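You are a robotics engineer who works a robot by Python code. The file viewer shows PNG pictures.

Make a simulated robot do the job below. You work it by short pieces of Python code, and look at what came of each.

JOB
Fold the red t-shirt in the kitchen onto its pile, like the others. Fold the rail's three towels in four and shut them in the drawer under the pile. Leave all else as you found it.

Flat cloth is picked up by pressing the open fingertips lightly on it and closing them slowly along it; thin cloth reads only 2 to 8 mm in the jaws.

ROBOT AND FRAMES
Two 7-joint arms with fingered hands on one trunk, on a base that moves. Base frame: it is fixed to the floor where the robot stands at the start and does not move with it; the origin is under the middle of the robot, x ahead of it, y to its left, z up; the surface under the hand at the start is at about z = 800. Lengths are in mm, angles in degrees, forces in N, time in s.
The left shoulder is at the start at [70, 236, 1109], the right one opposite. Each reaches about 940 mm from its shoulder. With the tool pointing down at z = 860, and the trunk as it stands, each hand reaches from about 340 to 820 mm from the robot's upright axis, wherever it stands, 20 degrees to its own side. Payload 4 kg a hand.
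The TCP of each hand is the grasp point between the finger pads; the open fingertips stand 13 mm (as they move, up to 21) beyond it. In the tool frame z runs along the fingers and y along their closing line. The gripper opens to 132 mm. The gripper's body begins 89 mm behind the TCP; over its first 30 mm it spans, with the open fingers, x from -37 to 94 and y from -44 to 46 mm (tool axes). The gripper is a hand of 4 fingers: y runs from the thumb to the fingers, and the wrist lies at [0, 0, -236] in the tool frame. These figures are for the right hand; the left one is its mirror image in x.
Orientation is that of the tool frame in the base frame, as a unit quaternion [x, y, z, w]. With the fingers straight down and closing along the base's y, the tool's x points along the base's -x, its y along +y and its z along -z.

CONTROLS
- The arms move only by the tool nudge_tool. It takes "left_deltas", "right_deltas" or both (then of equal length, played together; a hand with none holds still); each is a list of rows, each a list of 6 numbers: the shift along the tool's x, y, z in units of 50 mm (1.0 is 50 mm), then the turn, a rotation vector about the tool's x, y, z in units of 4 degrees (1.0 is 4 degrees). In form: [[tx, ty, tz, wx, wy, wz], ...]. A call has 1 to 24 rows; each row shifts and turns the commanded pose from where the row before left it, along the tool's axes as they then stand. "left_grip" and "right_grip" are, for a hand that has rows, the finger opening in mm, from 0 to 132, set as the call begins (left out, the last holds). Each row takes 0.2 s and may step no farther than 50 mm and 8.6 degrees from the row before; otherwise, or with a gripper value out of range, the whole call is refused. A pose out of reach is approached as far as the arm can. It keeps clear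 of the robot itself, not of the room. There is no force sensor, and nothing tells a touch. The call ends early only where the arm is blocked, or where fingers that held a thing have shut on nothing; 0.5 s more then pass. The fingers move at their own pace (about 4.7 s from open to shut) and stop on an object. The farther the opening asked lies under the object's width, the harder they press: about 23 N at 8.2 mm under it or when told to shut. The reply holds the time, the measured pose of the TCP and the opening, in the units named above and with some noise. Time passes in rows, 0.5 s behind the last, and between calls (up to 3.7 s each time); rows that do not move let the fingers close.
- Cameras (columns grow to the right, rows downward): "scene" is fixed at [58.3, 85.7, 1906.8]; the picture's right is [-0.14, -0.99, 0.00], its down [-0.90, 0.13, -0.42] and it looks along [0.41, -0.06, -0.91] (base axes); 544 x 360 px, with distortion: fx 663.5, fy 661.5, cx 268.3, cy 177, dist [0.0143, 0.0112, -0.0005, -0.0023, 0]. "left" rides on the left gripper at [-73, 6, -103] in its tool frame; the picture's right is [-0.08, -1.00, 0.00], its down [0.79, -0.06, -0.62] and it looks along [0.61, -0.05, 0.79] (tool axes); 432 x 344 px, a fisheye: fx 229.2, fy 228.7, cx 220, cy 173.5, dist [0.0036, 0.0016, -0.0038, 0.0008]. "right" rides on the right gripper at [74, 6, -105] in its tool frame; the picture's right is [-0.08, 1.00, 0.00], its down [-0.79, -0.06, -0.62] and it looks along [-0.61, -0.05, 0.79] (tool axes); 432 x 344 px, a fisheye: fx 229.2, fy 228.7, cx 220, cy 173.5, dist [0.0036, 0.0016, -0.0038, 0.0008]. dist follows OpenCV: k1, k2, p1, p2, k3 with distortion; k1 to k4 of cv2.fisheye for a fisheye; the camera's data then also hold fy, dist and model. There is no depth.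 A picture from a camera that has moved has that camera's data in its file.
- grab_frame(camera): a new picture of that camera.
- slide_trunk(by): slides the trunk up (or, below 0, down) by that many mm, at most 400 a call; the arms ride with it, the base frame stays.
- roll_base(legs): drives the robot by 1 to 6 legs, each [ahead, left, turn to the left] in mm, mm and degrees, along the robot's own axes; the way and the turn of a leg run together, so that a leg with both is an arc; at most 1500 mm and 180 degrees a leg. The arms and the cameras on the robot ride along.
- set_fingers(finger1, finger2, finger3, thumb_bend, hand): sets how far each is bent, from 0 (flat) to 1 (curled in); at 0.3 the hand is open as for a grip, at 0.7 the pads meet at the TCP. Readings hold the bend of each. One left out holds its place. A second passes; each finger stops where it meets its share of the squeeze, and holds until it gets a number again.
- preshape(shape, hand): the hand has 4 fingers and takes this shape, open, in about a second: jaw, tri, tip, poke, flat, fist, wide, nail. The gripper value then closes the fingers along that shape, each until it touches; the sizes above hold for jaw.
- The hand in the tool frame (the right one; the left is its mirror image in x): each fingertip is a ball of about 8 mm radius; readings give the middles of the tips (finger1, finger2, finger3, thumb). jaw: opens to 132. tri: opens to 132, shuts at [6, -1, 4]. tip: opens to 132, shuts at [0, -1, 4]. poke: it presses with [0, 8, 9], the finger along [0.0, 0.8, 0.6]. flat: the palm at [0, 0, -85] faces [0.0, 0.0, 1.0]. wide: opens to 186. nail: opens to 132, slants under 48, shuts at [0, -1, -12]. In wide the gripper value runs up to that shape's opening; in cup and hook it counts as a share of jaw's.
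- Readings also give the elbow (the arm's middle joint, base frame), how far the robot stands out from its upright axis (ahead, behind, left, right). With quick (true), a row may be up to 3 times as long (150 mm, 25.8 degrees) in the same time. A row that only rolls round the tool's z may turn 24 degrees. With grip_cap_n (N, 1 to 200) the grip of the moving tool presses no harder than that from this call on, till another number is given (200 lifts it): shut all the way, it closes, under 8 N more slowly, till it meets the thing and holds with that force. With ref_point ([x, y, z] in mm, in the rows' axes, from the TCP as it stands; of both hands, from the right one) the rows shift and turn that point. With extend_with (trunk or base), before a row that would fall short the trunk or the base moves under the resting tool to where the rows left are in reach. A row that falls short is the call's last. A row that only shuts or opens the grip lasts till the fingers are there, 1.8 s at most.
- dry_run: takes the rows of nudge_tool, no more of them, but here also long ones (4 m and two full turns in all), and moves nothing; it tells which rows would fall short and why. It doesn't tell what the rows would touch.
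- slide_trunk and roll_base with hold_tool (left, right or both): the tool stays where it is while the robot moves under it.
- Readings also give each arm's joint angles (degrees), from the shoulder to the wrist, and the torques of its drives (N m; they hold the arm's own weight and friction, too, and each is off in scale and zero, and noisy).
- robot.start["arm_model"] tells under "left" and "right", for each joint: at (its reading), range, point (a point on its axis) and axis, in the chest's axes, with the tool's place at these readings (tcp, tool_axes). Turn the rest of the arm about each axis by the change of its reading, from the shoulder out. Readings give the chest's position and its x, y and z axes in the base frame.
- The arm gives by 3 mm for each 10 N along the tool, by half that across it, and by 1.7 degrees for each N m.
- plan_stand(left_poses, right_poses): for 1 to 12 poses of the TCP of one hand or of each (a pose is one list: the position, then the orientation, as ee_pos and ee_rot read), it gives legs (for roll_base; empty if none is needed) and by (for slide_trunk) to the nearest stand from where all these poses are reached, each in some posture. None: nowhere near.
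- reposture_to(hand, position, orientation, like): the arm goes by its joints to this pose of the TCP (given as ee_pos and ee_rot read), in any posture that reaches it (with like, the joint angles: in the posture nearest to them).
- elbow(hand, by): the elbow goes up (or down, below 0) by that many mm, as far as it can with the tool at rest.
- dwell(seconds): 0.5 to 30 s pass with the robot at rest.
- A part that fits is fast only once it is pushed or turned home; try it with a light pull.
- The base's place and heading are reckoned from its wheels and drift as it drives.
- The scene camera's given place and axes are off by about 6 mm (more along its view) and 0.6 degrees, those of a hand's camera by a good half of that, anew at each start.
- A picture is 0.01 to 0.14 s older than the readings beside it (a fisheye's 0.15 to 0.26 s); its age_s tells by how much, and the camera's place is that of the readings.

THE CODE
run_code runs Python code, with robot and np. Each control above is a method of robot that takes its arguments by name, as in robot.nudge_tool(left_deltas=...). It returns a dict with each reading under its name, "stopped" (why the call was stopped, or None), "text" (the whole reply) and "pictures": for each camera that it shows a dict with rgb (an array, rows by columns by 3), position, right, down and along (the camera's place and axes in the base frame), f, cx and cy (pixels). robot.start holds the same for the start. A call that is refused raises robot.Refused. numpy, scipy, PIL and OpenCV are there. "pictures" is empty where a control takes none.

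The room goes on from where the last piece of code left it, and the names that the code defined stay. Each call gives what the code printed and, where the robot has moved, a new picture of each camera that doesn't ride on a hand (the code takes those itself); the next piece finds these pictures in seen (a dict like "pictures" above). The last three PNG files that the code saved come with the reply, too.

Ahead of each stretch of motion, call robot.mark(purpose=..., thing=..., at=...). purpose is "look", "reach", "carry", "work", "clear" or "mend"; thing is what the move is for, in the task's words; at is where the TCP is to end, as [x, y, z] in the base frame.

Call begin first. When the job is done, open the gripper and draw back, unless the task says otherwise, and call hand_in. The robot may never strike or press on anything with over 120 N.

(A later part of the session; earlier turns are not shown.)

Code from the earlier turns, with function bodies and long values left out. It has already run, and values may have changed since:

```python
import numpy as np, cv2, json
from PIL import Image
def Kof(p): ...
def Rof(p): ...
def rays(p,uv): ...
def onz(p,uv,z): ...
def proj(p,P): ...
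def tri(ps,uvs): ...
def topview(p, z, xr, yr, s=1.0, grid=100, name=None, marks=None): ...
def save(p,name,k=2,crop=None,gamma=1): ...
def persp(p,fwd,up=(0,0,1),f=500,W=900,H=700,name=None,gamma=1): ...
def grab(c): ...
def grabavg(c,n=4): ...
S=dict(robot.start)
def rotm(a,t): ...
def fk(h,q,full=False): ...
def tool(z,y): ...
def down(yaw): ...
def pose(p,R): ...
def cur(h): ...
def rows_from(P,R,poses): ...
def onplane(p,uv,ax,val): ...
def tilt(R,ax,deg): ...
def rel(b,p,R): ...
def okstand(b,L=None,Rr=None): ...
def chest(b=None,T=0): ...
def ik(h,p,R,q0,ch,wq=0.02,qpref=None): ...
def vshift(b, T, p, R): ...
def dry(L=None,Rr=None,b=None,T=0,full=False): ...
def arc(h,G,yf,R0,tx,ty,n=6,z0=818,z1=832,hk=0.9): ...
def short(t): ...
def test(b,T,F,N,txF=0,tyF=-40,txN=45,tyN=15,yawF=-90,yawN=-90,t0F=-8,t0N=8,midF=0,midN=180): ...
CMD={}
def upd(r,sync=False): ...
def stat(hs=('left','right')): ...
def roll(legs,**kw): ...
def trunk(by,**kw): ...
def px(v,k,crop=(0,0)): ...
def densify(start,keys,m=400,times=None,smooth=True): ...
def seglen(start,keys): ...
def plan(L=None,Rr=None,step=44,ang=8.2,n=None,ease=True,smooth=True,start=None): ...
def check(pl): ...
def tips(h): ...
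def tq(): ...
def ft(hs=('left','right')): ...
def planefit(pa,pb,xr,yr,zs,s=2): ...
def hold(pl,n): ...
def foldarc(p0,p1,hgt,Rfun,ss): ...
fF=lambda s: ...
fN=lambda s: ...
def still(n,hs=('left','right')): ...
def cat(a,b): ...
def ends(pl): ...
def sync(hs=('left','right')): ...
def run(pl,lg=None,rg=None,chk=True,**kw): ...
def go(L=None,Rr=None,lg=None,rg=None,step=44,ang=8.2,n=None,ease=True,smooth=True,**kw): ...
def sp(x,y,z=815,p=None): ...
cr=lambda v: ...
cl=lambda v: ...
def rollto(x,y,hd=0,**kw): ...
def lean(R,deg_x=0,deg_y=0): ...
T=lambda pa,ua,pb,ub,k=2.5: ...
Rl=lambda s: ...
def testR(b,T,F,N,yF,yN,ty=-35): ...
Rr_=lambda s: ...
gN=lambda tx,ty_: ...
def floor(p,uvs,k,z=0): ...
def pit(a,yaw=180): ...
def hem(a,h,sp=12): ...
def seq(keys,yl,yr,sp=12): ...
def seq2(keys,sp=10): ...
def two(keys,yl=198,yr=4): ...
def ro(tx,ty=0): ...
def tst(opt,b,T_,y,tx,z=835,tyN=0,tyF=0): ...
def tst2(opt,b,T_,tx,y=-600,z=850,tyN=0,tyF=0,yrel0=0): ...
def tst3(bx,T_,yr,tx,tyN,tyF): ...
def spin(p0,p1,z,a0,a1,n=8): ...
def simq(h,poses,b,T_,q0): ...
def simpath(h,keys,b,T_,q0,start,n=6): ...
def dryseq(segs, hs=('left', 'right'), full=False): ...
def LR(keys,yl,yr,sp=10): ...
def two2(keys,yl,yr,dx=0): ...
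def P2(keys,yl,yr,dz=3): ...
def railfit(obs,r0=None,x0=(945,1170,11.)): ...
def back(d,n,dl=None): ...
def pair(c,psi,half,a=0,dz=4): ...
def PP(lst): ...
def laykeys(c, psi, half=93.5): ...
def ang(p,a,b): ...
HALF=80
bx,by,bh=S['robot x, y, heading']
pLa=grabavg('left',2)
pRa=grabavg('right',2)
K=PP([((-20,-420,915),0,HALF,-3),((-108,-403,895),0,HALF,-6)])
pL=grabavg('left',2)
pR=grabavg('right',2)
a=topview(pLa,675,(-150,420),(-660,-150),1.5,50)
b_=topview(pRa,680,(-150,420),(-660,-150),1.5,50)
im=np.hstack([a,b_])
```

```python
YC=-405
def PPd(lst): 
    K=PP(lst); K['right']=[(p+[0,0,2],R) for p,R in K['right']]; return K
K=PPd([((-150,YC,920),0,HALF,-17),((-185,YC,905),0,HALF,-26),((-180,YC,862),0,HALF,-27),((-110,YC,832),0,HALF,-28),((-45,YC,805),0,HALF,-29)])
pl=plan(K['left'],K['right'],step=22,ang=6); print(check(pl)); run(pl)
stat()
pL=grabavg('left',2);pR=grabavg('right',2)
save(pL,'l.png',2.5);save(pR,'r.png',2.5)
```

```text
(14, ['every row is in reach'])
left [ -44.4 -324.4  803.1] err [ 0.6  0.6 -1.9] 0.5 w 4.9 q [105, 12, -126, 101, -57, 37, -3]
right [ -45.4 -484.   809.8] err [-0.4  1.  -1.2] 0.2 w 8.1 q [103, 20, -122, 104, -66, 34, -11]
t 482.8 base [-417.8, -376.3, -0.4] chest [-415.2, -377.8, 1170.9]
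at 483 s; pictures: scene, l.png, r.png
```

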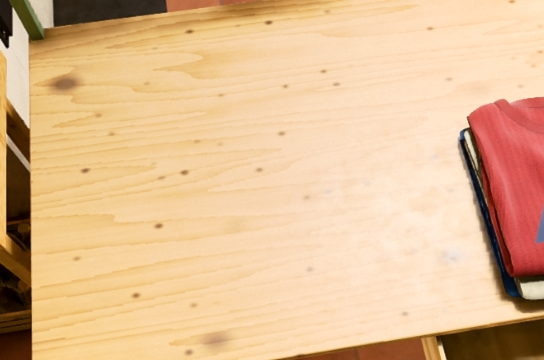

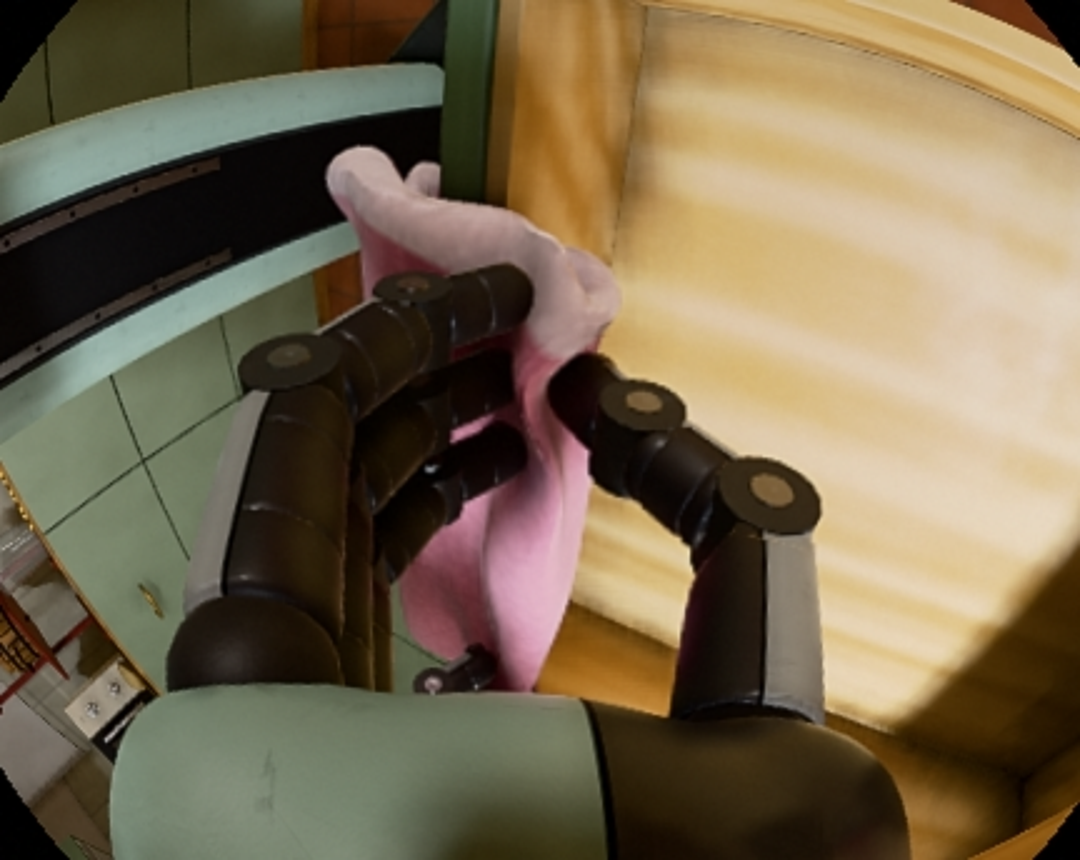

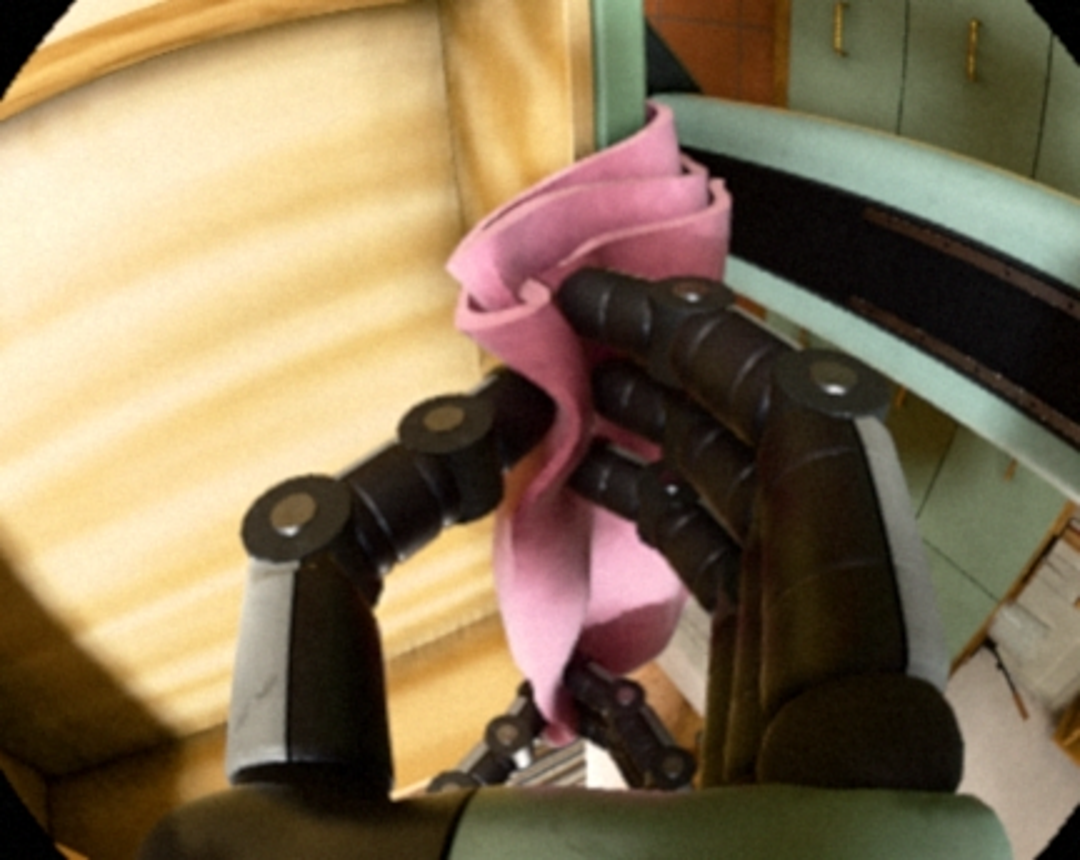

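```python
K=PPd([((-15,YC,765),0,HALF,-30),((25,YC,718),0,HALF,-31),((70,YC,709),0,HALF,-31)])
pl=plan(K['left'],K['right'],step=18,ang=6); print(check(pl)); run(pl)
stat(); ft()
pL=grabavg('left',2);pR=grabavg('right',2)
save(pL,'l.png',2.5);save(pR,'r.png',2.5)
```

```text
(10, ['every row is in reach'])
left [  70.2 -325.4  707.7] err [ 0.2 -0.4 -1.3] 0.1 w 4.9 q [91, -6, -143, 58, -55, 55, -24]
right [  70.  -484.3  713.7] err [ 0.   0.7 -1.3] 0.2 w 8.1 q [90, 1, -136, 58, -68, 49, -37]
t 486.6 base [-417.8, -376.3, -0.4] chest [-414.6, -377.9, 1171.6]
left tips z [708.4, 709.0, 708.5, 698.9] bend [0.69, 0.67, 0.7, 0.68] rel z [5.2, 5.8, 4.3, 3.0]
right tips z [716.5, 716.8, 714.7, 709.2] bend [0.69, 0.65, 0.69, 0.69] rel z [3.8, 6.2, 4.9, 1.4]
at 487 s; pictures: scene, l.png, r.png
```

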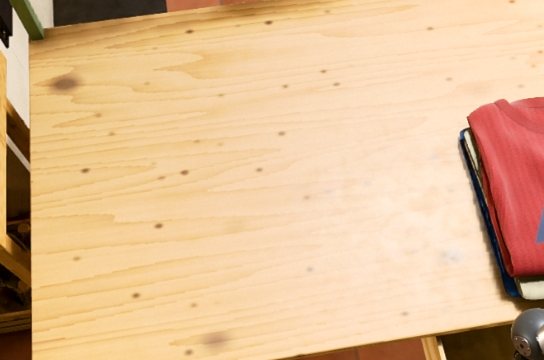

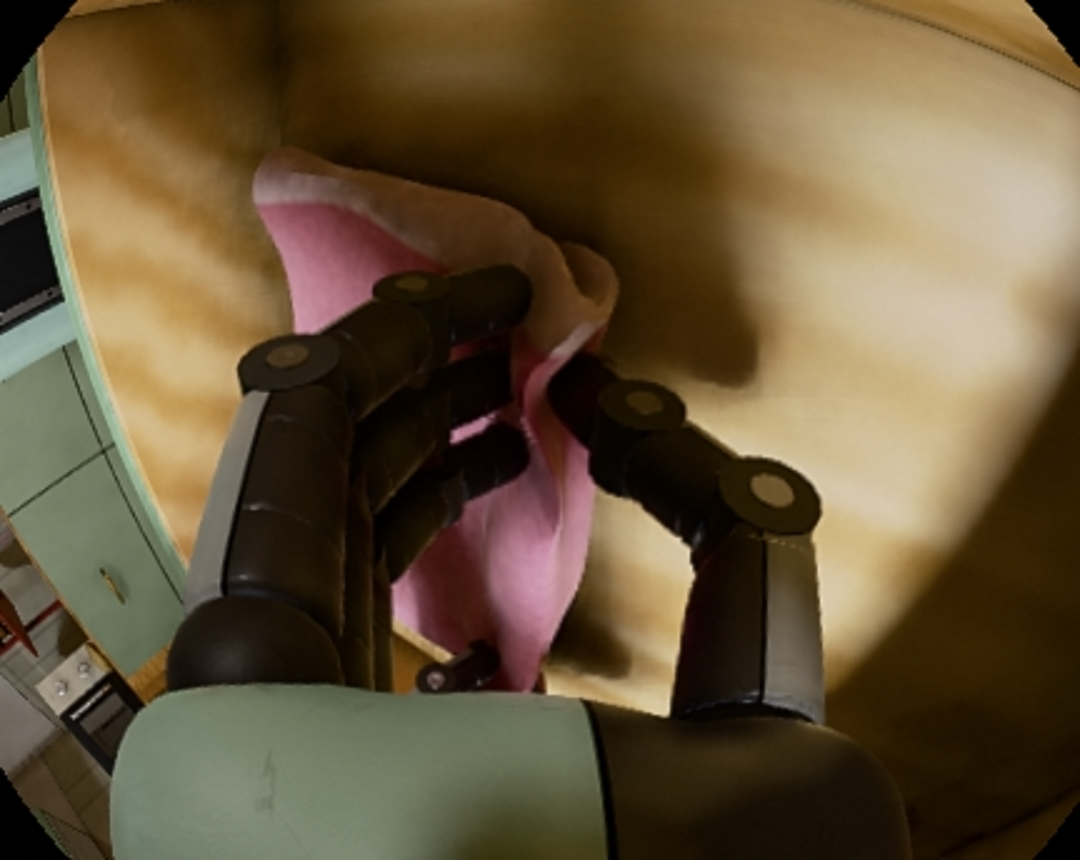

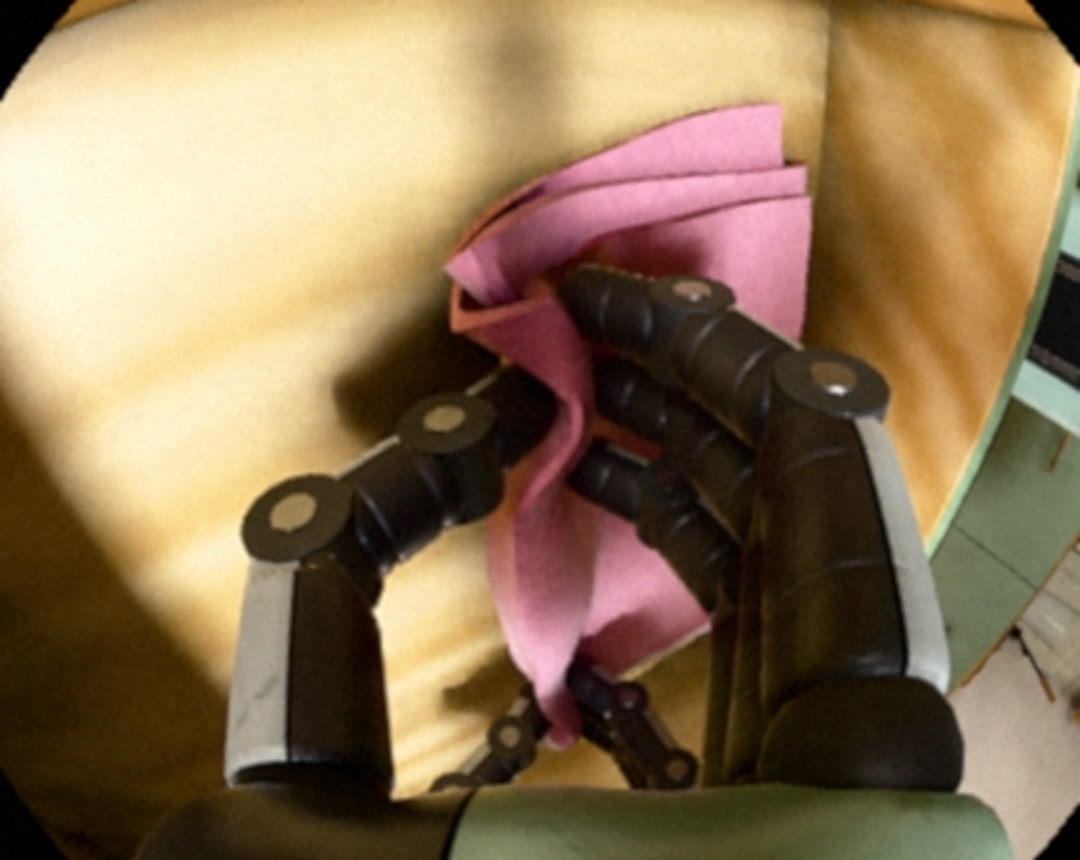

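```python
robot.mark(purpose='clear',thing='pink towel',at=[60,-405,900])
a=still(5)
K=PPd([((98,YC,724),0,HALF+2,-27),((100,YC,790),0,HALF+6,-14),((55,YC,900),0,HALF+14,0)])
pl=cat(a,plan(K['left'],K['right'],step=28,ang=7)); print(check(pl)); run(pl,lg=32,rg=32)
stat()
pL=grabavg('left',3);pR=grabavg('right',3)
save(pL,'l.png',2.5);save(pR,'r.png',2.5)
a=topview(pL,683,(-120,240),(-620,-200),1.8,50);b_=topview(pR,693,(-120,240),(-620,-200),1.8,50)
im=np.hstack([a,b_]); Image.fromarray((255*(im/255.)**.8).astype(np.uint8)).save('t.png')
```

```text
(14, ['every row is in reach'])
left [  54.9 -310.7  897.9] err [-0.1  0.3 -2.1] 0.2 w 31.7 q [117, 20, -116, 111, -66, 18, -1]
right [  55.8 -498.8  904.5] err [ 0.8  0.2 -1.5] 0.5 w 32.5 q [116, 27, -115, 113, -69, 17, -7]
t 490.6 base [-417.8, -376.3, -0.4] chest [-414.8, -377.8, 1170.6]
at 491 s; pictures: scene, l.png, r.png, t.png
```

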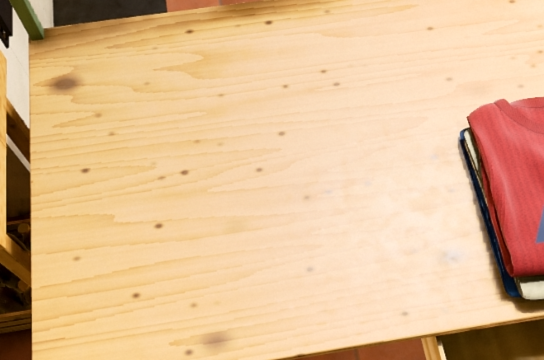

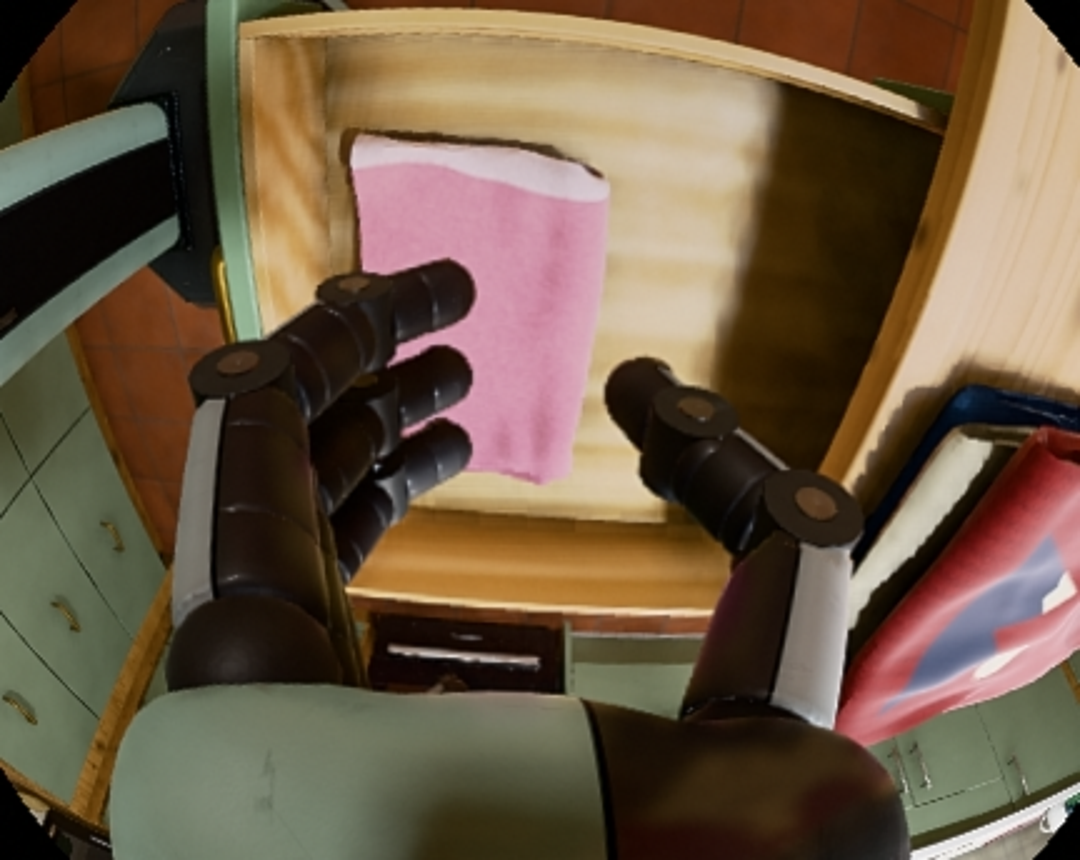

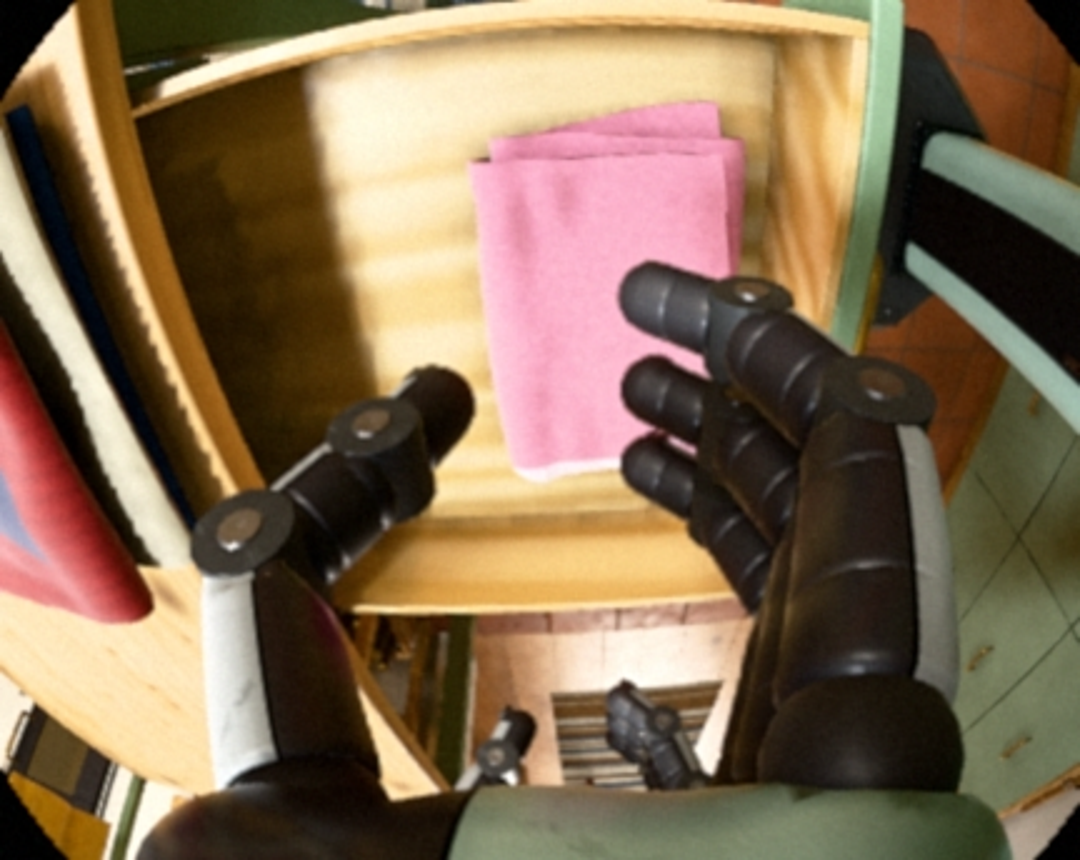

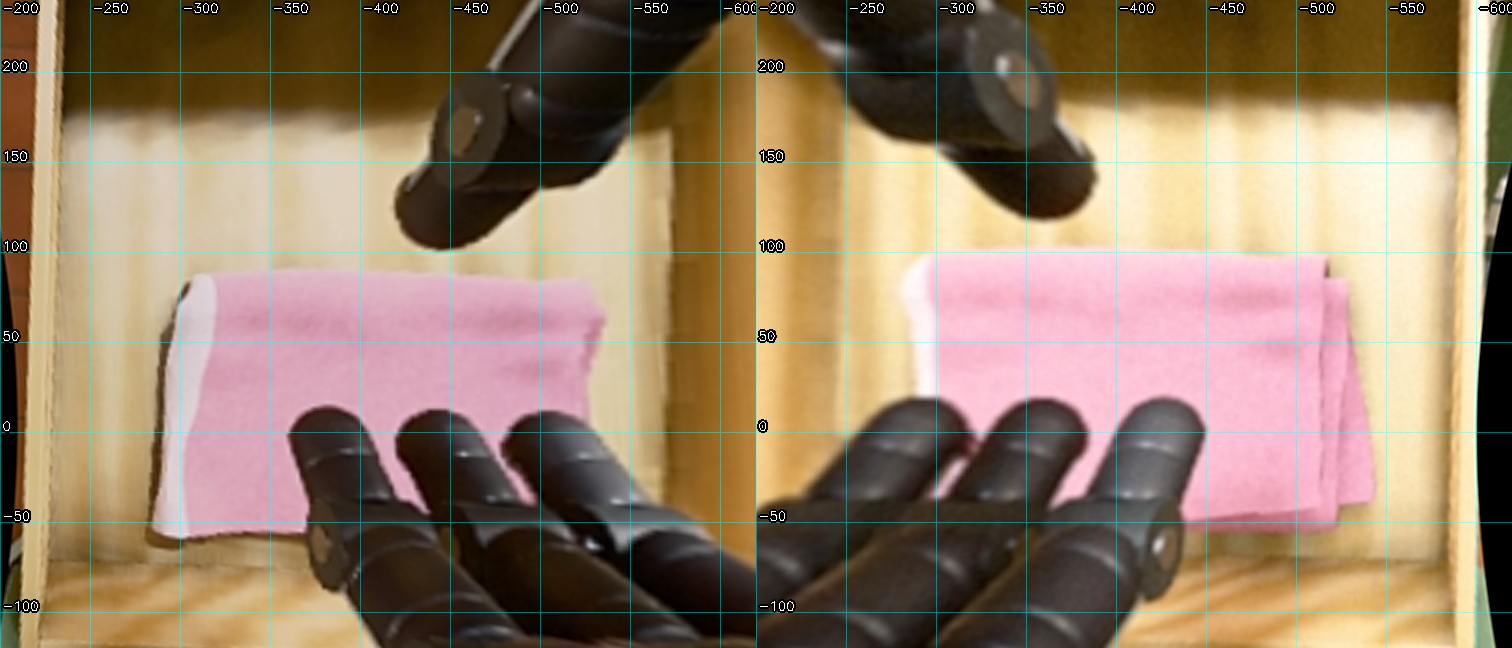

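```python
robot.mark(purpose='reach',thing='green towel',at=[800,-125,1270])
trunk(240)
bx,by,bh=S['robot x, y, heading']
B=(165,0); YT=-125
off=np.array([bx-B[0],by-B[1],0])
go([(np.array((790,YT+96,1265))+off,pit(42))],[(np.array((790,YT-96,1269))+off,pit(42))],lg=56,rg=56)
roll([[-150-bx,B[1]-by,-bh],[B[0]+150,0,0]])
stat()
pL3=grabavg('left',3);pR3=grabavg('right',3)
save(pL3,'l.png',2.5);save(pR3,'r.png',2.5)
```

```text
left [ 788.7  -36.5 1268.4] err [0. 0. 0.] 0.0 w 55.1 q [127, 4, -115, 102, -67, -10, 8]
right [ 787.8 -229.6 1272. ] err [0. 0. 0.] 0.0 w 55.6 q [128, 45, -118, 119, -63, -17, -20]
t 501.2 base [165.1, -6.8, -0.8] chest [167.7, -7.2, 1409.5]
at 501 s; pictures: scene, l.png, r.png
```

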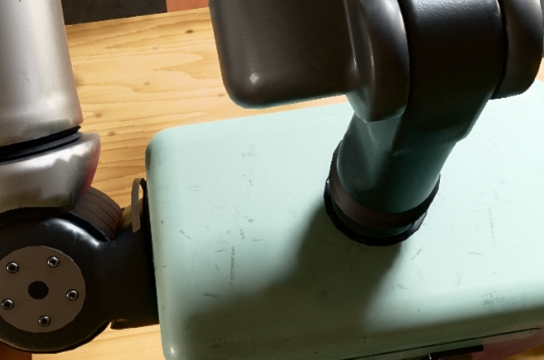

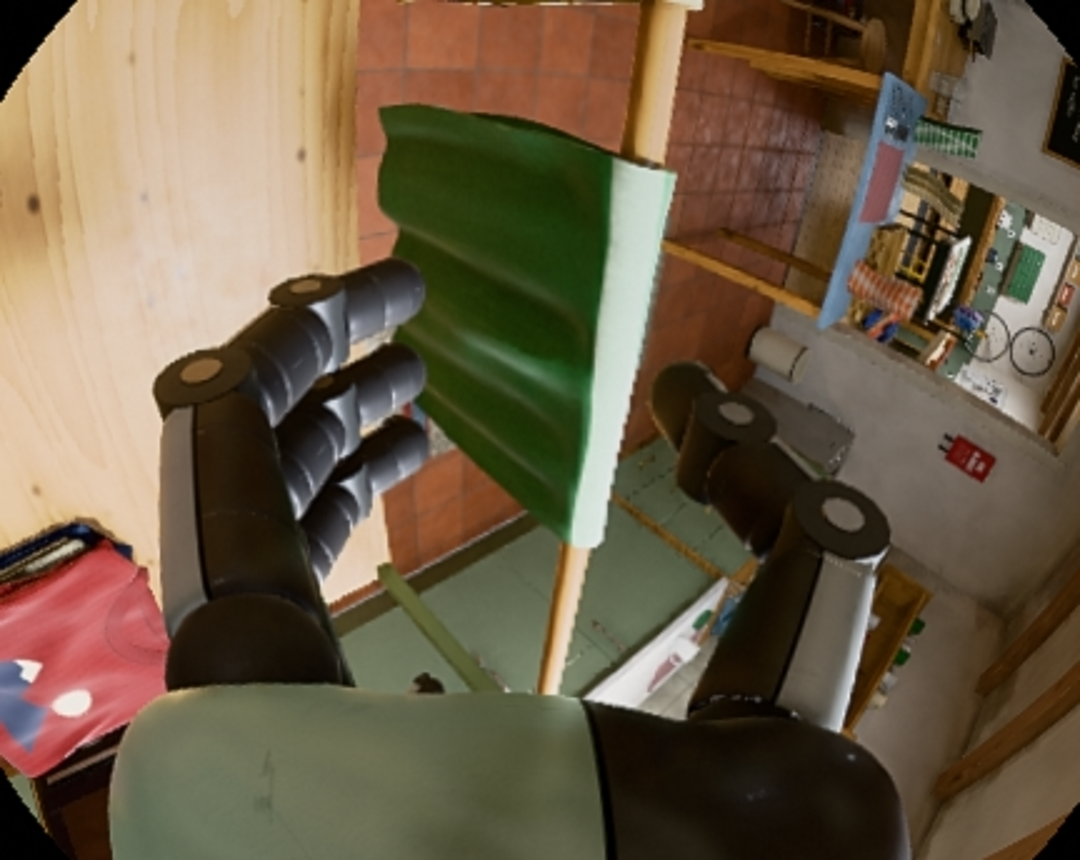

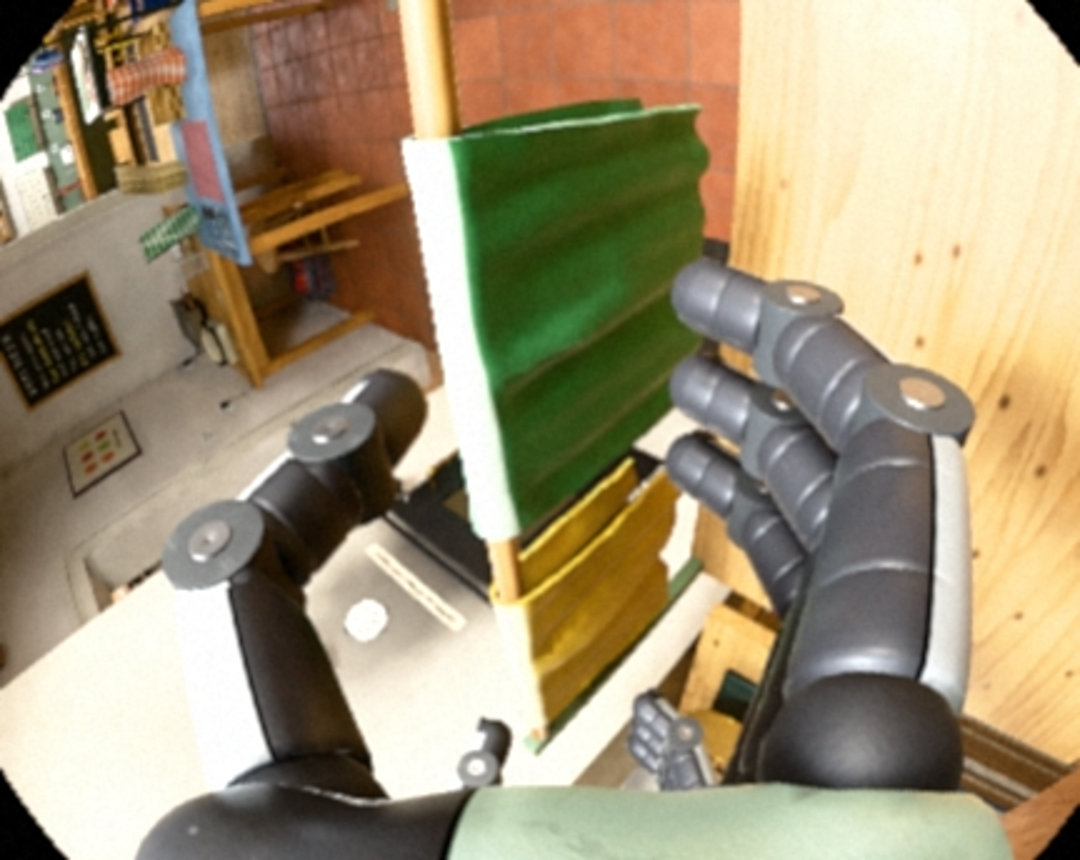

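```python
print('L',railfit([(pL3,(630,100),(675,100))],11),'R',railfit([(pR3,(407,80),(453,80))],11))
print('edges',T(pL3,(645,166),pR3,(497,539)),T(pL3,(583,545),pR3,(432,138)))
print('L edge',onplane(pL3,[px((645,166),2.5)],0,943),'R edge',onplane(pR3,[px((432,138),2.5)],0,940))
print('front R',onplane(pR3,[px((700,106),2.5)],0,932),'rear R',onplane(pR3,[px((638,100),2.5)],0,963),'front L',onplane(pL3,[px((379,108),2.5)],0,936))
print('yellow front',onplane(pR3,[px((672,460),2.5)],0,932),'rear',onplane(pR3,[px((630,460),2.5)],0,963),onplane(pR3,[px((510,602),2.5),px((538,730),2.5)],0,940))
```

```text
L (array([ 952.5, 1157.1,   11. ]), array([0., 0., 0.])) R (array([ 951.4, 1169. ,   11. ]), array([-0.,  0.,  0.]))
edges (array([ 928.6,  -10.9, 1185.7]), [7.2, 7.2]) (array([ 933.5, -270.4, 1179.1]), [5.3, 5.3])
L edge [[ 943.  -15. 1165.]] R edge [[ 940. -270. 1181.]]
front R [[ 932. -260.  939.]] rear R [[ 963. -266.  978.]] front L [[936. -11. 896.]]
yellow front [[932.  72. 966.]] rear [[963.  68. 995.]] [[ 940.   75. 1188.]
 [ 940.  340. 1192.]]
at 501 s; pictures: none, as the robot has not moved
```

```python
PA=52; RP=pit(PA); zd=RP[:,2]
CL=np.array([948.5,-50,1166.]);CR=np.array([948.5,-235,1171.])
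L=[(CL-75*zd,RP)];Rr=[(CR-75*zd,RP)]
K=P2([(940,1173,PA),(915,1200,PA),(890,1290,42),(820,1355,35),(735,1360,35)],-50,-235,4)
print(short(dry(L+K['left'],Rr+K['right'])))
go(L,Rr,lg=48,rg=48,step=35)
stat()
pL4=grabavg('left',3);pR4=grabavg('right',3)
save(pL4,'l.png',2.5);save(pR4,'r.png',2.5)
```

```text
['every row is in reach']
left [ 892.7  -49.8 1210.3] err [ 3.3  0.2 -1.9] 0.1 w 48.1 q [116, -2, -124, 85, -56, -23, -1]
right [ 892.8 -234.1 1215.1] err [ 3.4  0.9 -2.1] 0.3 w 47.6 q [115, 42, -122, 105, -43, -31, -35]
t 503.1 base [165.2, -6.8, -0.8] chest [171.2, -7.5, 1409.9]
at 503 s; pictures: scene, l.png, r.png
```

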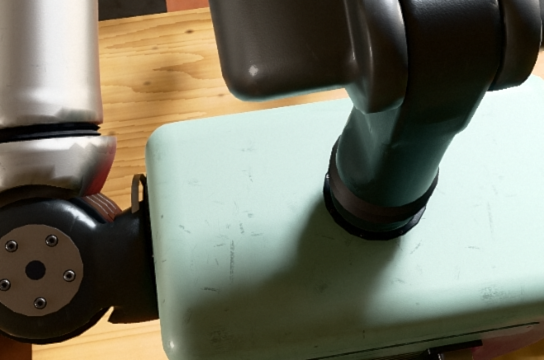

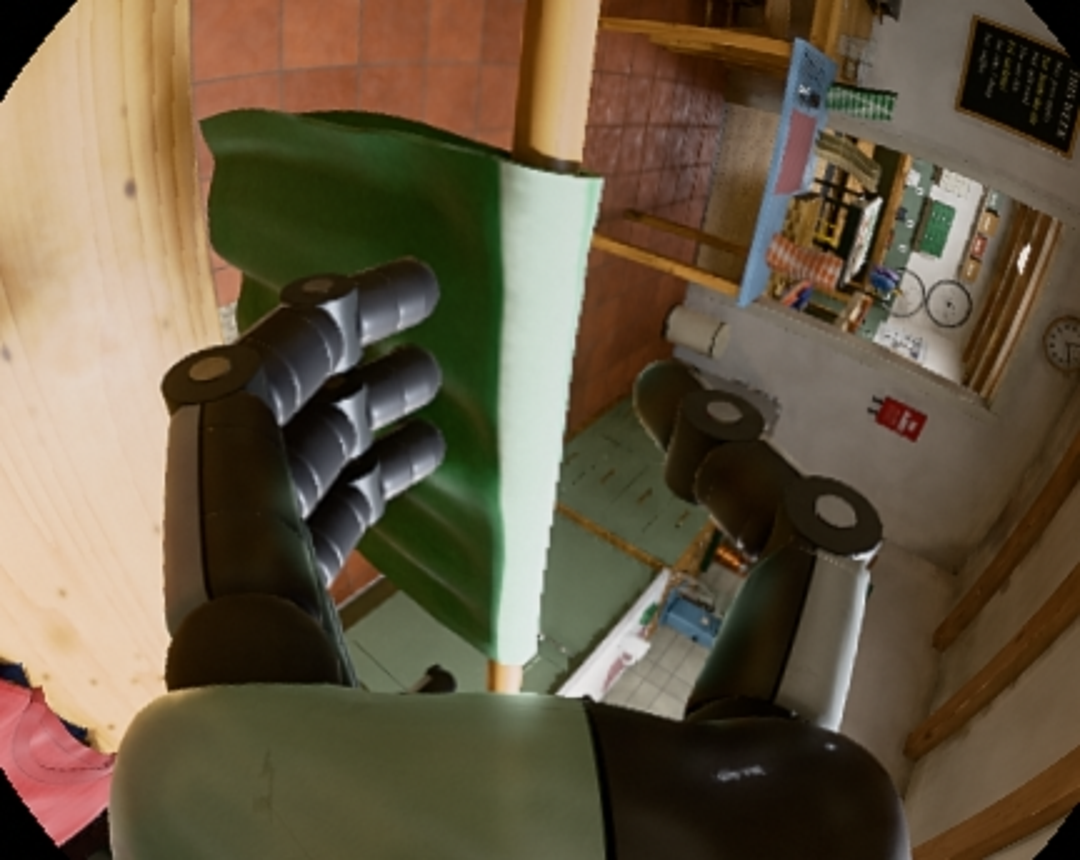

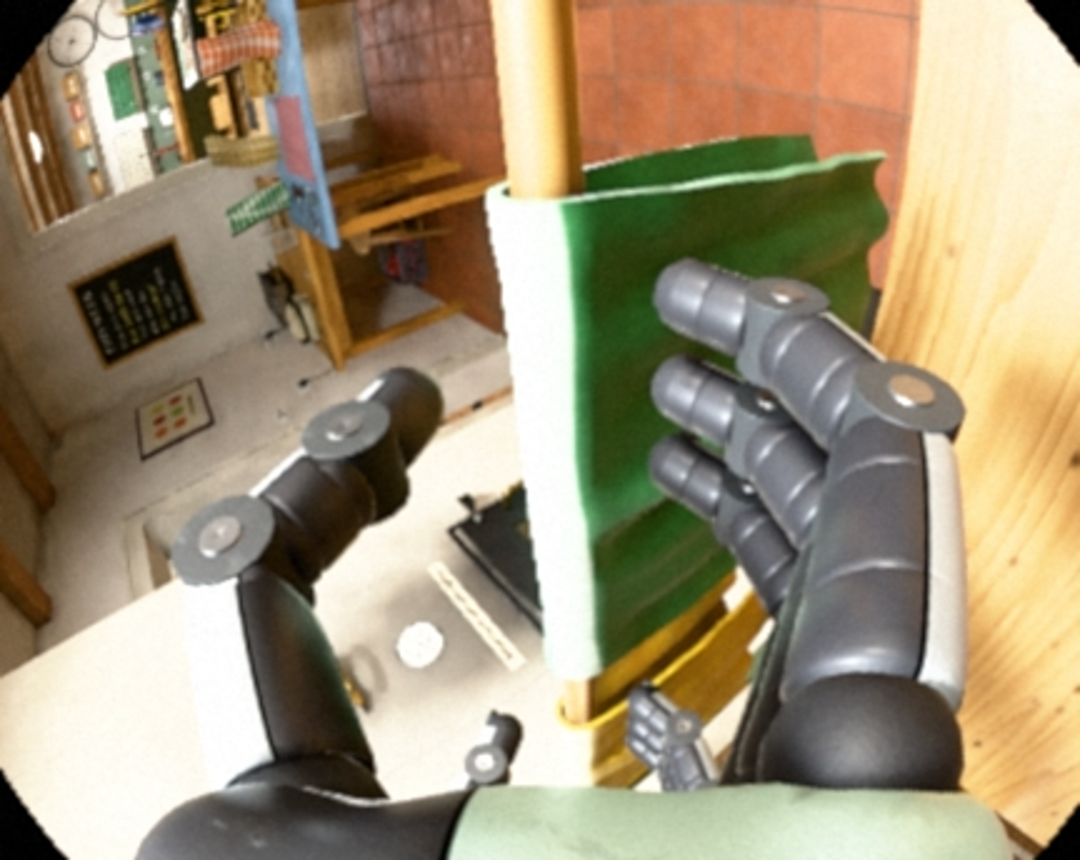

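```python
def railedges(p,row,c0,c1):
    # sub-pixel tangent columns near hand-read 2.5x guesses
    im=cv2.GaussianBlur(p['rgb'].astype(np.float32),(1,5),1.5); v=(row+.5)/2.5-.5; out=[]
    for c in (c0,c1):
        u=(c+.5)/2.5-.5; us=np.arange(u-2.5,u+2.5,.1)
        prof=cv2.remap(im,us[None].astype(np.float32),np.full((1,len(us)),v,np.float32),cv2.INTER_CUBIC)[0]
        g=np.linalg.norm(np.gradient(prof,axis=0),axis=1)**2; out.append(((us*g).sum()/g.sum()+.5)*2.5-.5)
    return (out[0],row),(out[1],row)
eL=railedges(pL4,110,516,587);eR=railedges(pR4,130,505,579); print(eL,eR)
for h,p,e in (('left',pL4,((516,110),(587,110))),('right',pR4,((505,130),(579,130)))):
    v,_=railfit([(p,*e)],11); P,R=cur(h); print(h,v,(R.T@(np.array([v[0],P[1],v[1]])-P)).round(1))
print('front R',T(pR3,(700,106),pR4,(886,154)),'rear R',T(pR3,(638,100),pR4,(808,136)),'front L',T(pL3,(379,108),pL4,(199,122)))
print('edges',onplane(pL4,[px((550,172),2.5)],0,941),onplane(pR4,[px((540,198),2.5)],0,937))
```

```text
((np.float64(514.7104907077303), 110), (np.float64(586.974775545951), 110)) ((np.float64(502.1929861570931), 130), (np.float64(578.3005932080141), 130))
left [ 956.7 1155.8   11. ] [-0.1  3.4 84. ]
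right [ 949.  1168.3   11. ] [-0.   2.2 73.1]
front R (array([ 924.6, -261.3,  953.5]), [0.6, 0.6]) rear R (array([ 960.9, -265.6,  981.1]), [0.6, 0.6]) front L (array([939.2, -11.4, 889.4]), [0.8, 0.8])
edges [[ 941.  -12. 1169.]] [[ 937. -268. 1180.]]
at 503 s; pictures: none, as the robot has not moved
```

```python
PL=CMD['left'][0]+RP@np.array([0,2.2,63.5])+[0,1,0];PR=CMD['right'][0]+RP@np.array([0,3.9,64.8])+[0,2,0]
go([(PL,RP)],[(PR,RP)],step=20,lg=44,rg=44)
run(still(9),lg=0,rg=0,grip_cap_n=5)
stat(); print(S['left_fingertips'],S['right_fingertips'])
pL=grabavg('left',2);pR=grabavg('right',2)
save(pL,'l.png',2.5);save(pR,'r.png',2.5)
```

```text
left [ 938.9  -48.2 1168.3] err [ 0.8  0.8 -3. ] 0.3 w 22.1 q [108, -4, -126, 73, -50, -24, -11]
right [ 939.1 -231.  1170.5] err [ 1.   2.  -3.7] 0.3 w 21.8 q [108, 36, -123, 93, -35, -28, -40]
t 509.7 base [165.2, -6.8, -0.8] chest [170.4, -7.4, 1409.3]
[[-23.3, 18.5, 6.7], [-0.1, 19.7, 5.9], [22.8, 19.5, 5.8], [0.1, -24.8, 3.7]] [[23.0, 15.9, 6.4], [-0.3, 15.6, 7.0], [-22.4, 16.2, 6.0], [0.3, -26.7, 3.8]]
at 510 s; pictures: scene, l.png, r.png
```

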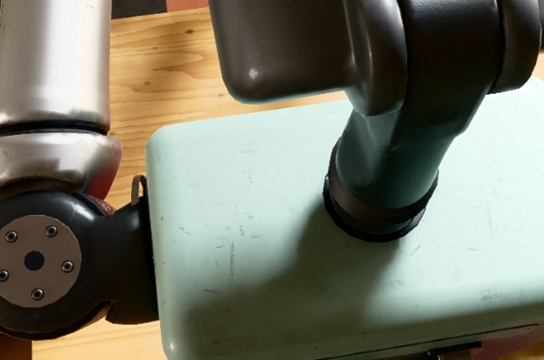

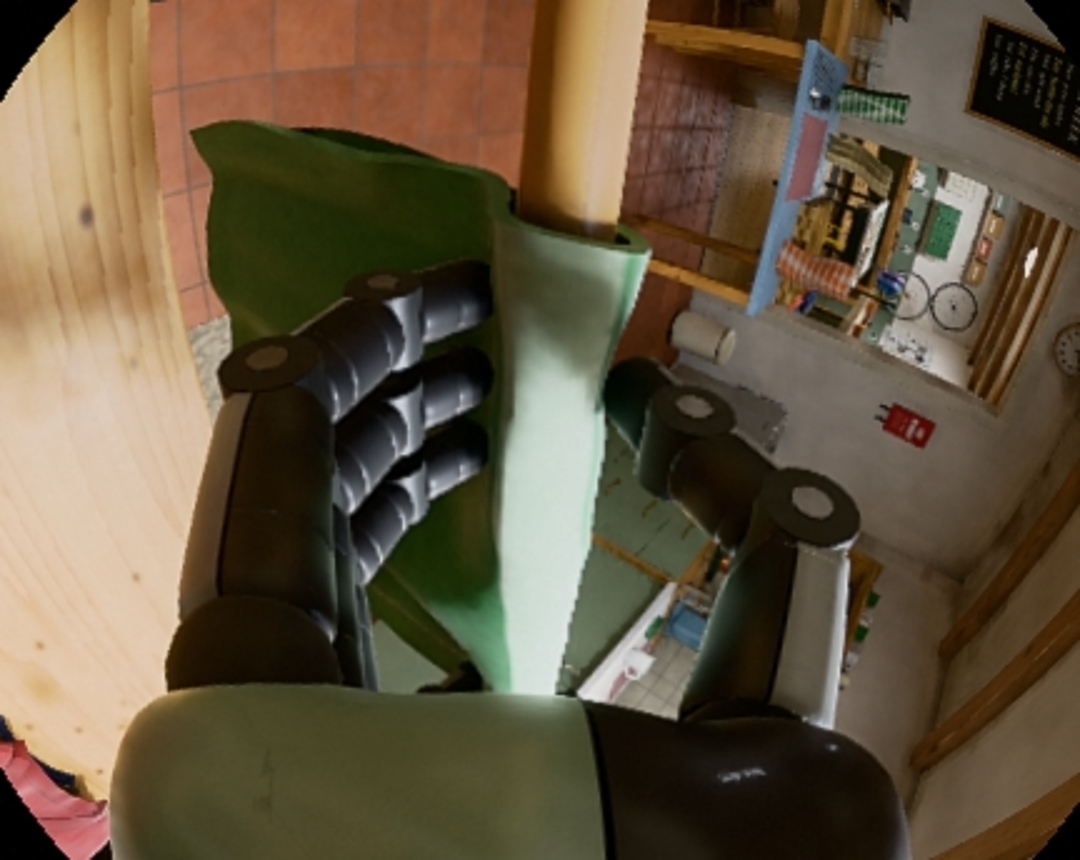

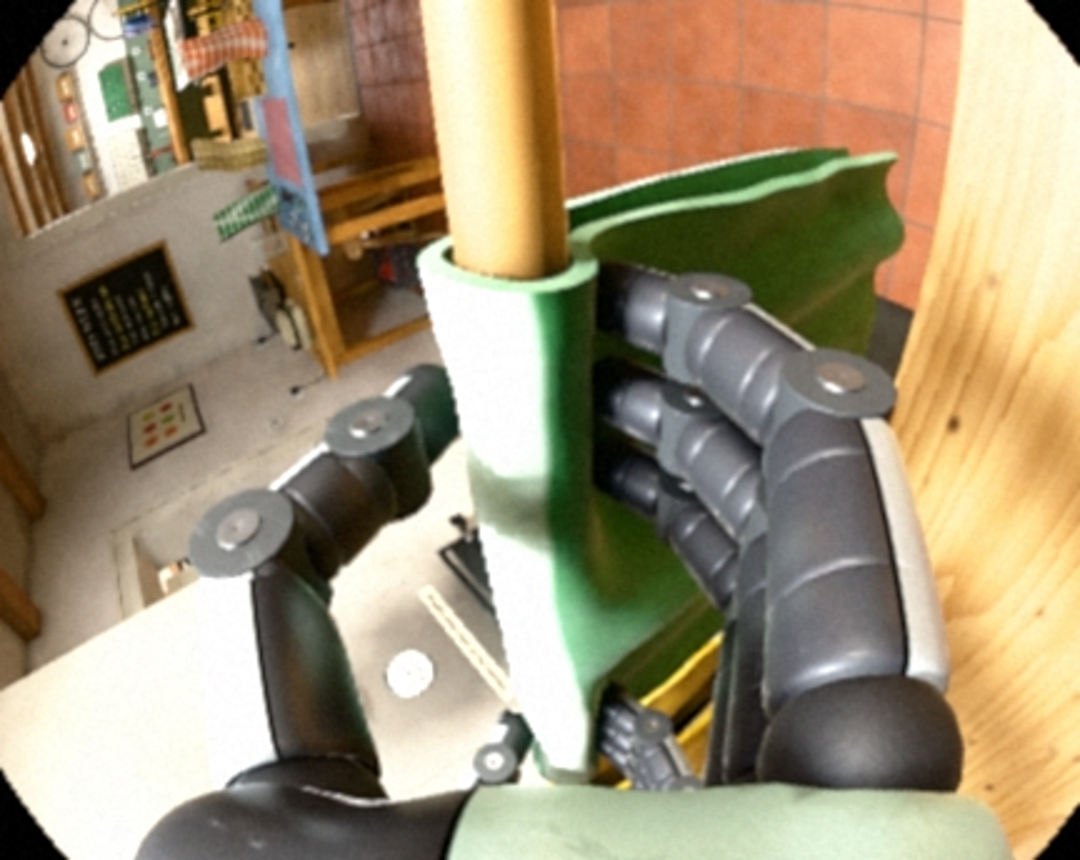

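```python
PR=CMD['right'][0]+RP@np.array([0,-2,-8.])
run(cat(still(2,['right']),plan(Rr=[(PR,RP)],n=2)),rg=31)
run(still(5,['right']),rg=0)
stat(); print(S['left_fingertips'],S['right_fingertips'])
pR=grabavg('right',2); save(pR,'r.png',2.5)
```

```text
left [ 938.9  -48.2 1168.3] err [ 0.8  0.8 -3. ] 0.3 w 22.1 q [108, -4, -126, 73, -50, -24, -11]
right [ 935.8 -231.2 1179.1] err [ 2.8  1.8 -1.6] 0.3 w 26.0 q [109, 37, -123, 94, -36, -29, -40]
t 513.4 base [165.2, -6.8, -0.8] chest [170.6, -7.3, 1409.3]
[[-23.3, 18.5, 6.7], [-0.1, 19.7, 5.9], [22.8, 19.5, 5.8], [0.1, -24.8, 3.7]] [[23.0, 21.0, 5.3], [-0.1, 21.2, 5.1], [-22.6, 20.0, 4.9], [0.2, -22.3, 2.6]]
at 513 s; pictures: scene, r.png
```

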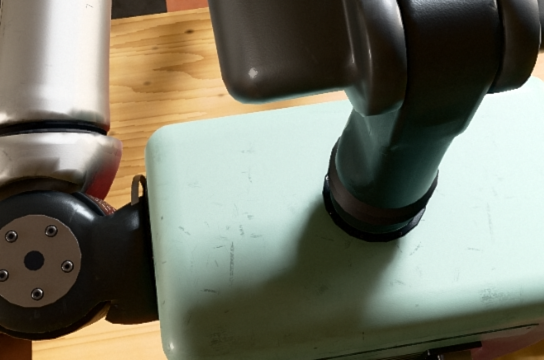

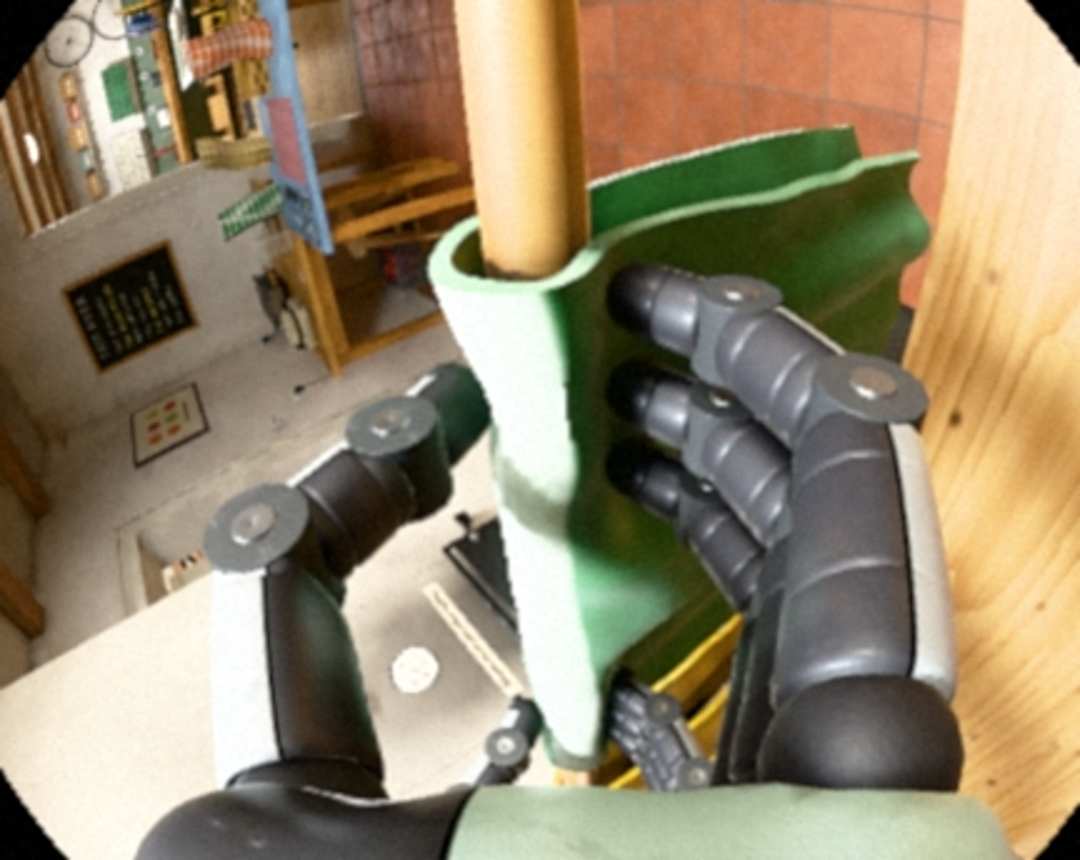

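```python
robot.mark(purpose='carry',thing='green towel',at=[735,-140,1360])
back(10,9,10)
stat(); print(S['left_fingertips'],S['right_fingertips'])
if all(abs((cur(h)[0]-CMD[h][0])@zd-3.5)<3 for h in ('left','right')):
    L=[(CMD['left'][0]-zd*6,RP)];Rr=[(CMD['right'][0]-zd*6,RP)]
    run(hold(plan(L,Rr,n=7,ease=False),3))
    stat(); print(S['left_fingertips'],S['right_fingertips'])
pL=grabavg('left',2);pR=grabavg('right',2)
save(pL,'l.png',2.5);save(pR,'r.png',2.5)
```

```text
left [ 931.1  -49.  1175.6] err [ 0.9  0.  -1.9] 0.2 w 17.4 q [109, -3, -125, 75, -51, -24, -10]
right [ 928.1 -231.4 1185.6] err [ 3.   1.6 -1.3] 0.3 w 20.0 q [110, 38, -122, 96, -38, -29, -39]
t 515.7 base [165.1, -6.8, -0.8] chest [170.2, -7.3, 1409.3]
[[-22.7, 15.8, 6.4], [0.6, 14.6, 6.1], [22.7, 15.7, 6.1], [-0.4, -19.5, 2.5]] [[23.1, 18.7, 4.3], [-0.2, 16.8, 5.4], [-23.1, 17.4, 4.1], [0.1, -14.9, 2.2]]
left [ 926.7  -49.3 1180.2] err [ 1.2 -0.3 -1. ] 0.3 w 10.1 q [110, -3, -124, 76, -52, -24, -9]
right [ 923.1 -231.2 1189.5] err [ 2.7  1.8 -1.1] 0.3 w 9.9 q [110, 38, -122, 97, -38, -30, -38]
t 518.6 base [165.2, -6.8, -0.8] chest [170.2, -7.4, 1409.3]
[[-23.2, 8.4, 5.6], [0.4, 10.6, 6.1], [22.5, 10.8, 6.0], [-0.7, -14.8, 2.1]] [[23.0, 12.5, 3.9], [0.3, 13.3, 5.1], [-22.2, 11.5, 5.0], [-0.8, -10.6, 1.9]]
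at 519 s; pictures: scene, l.png, r.png
```

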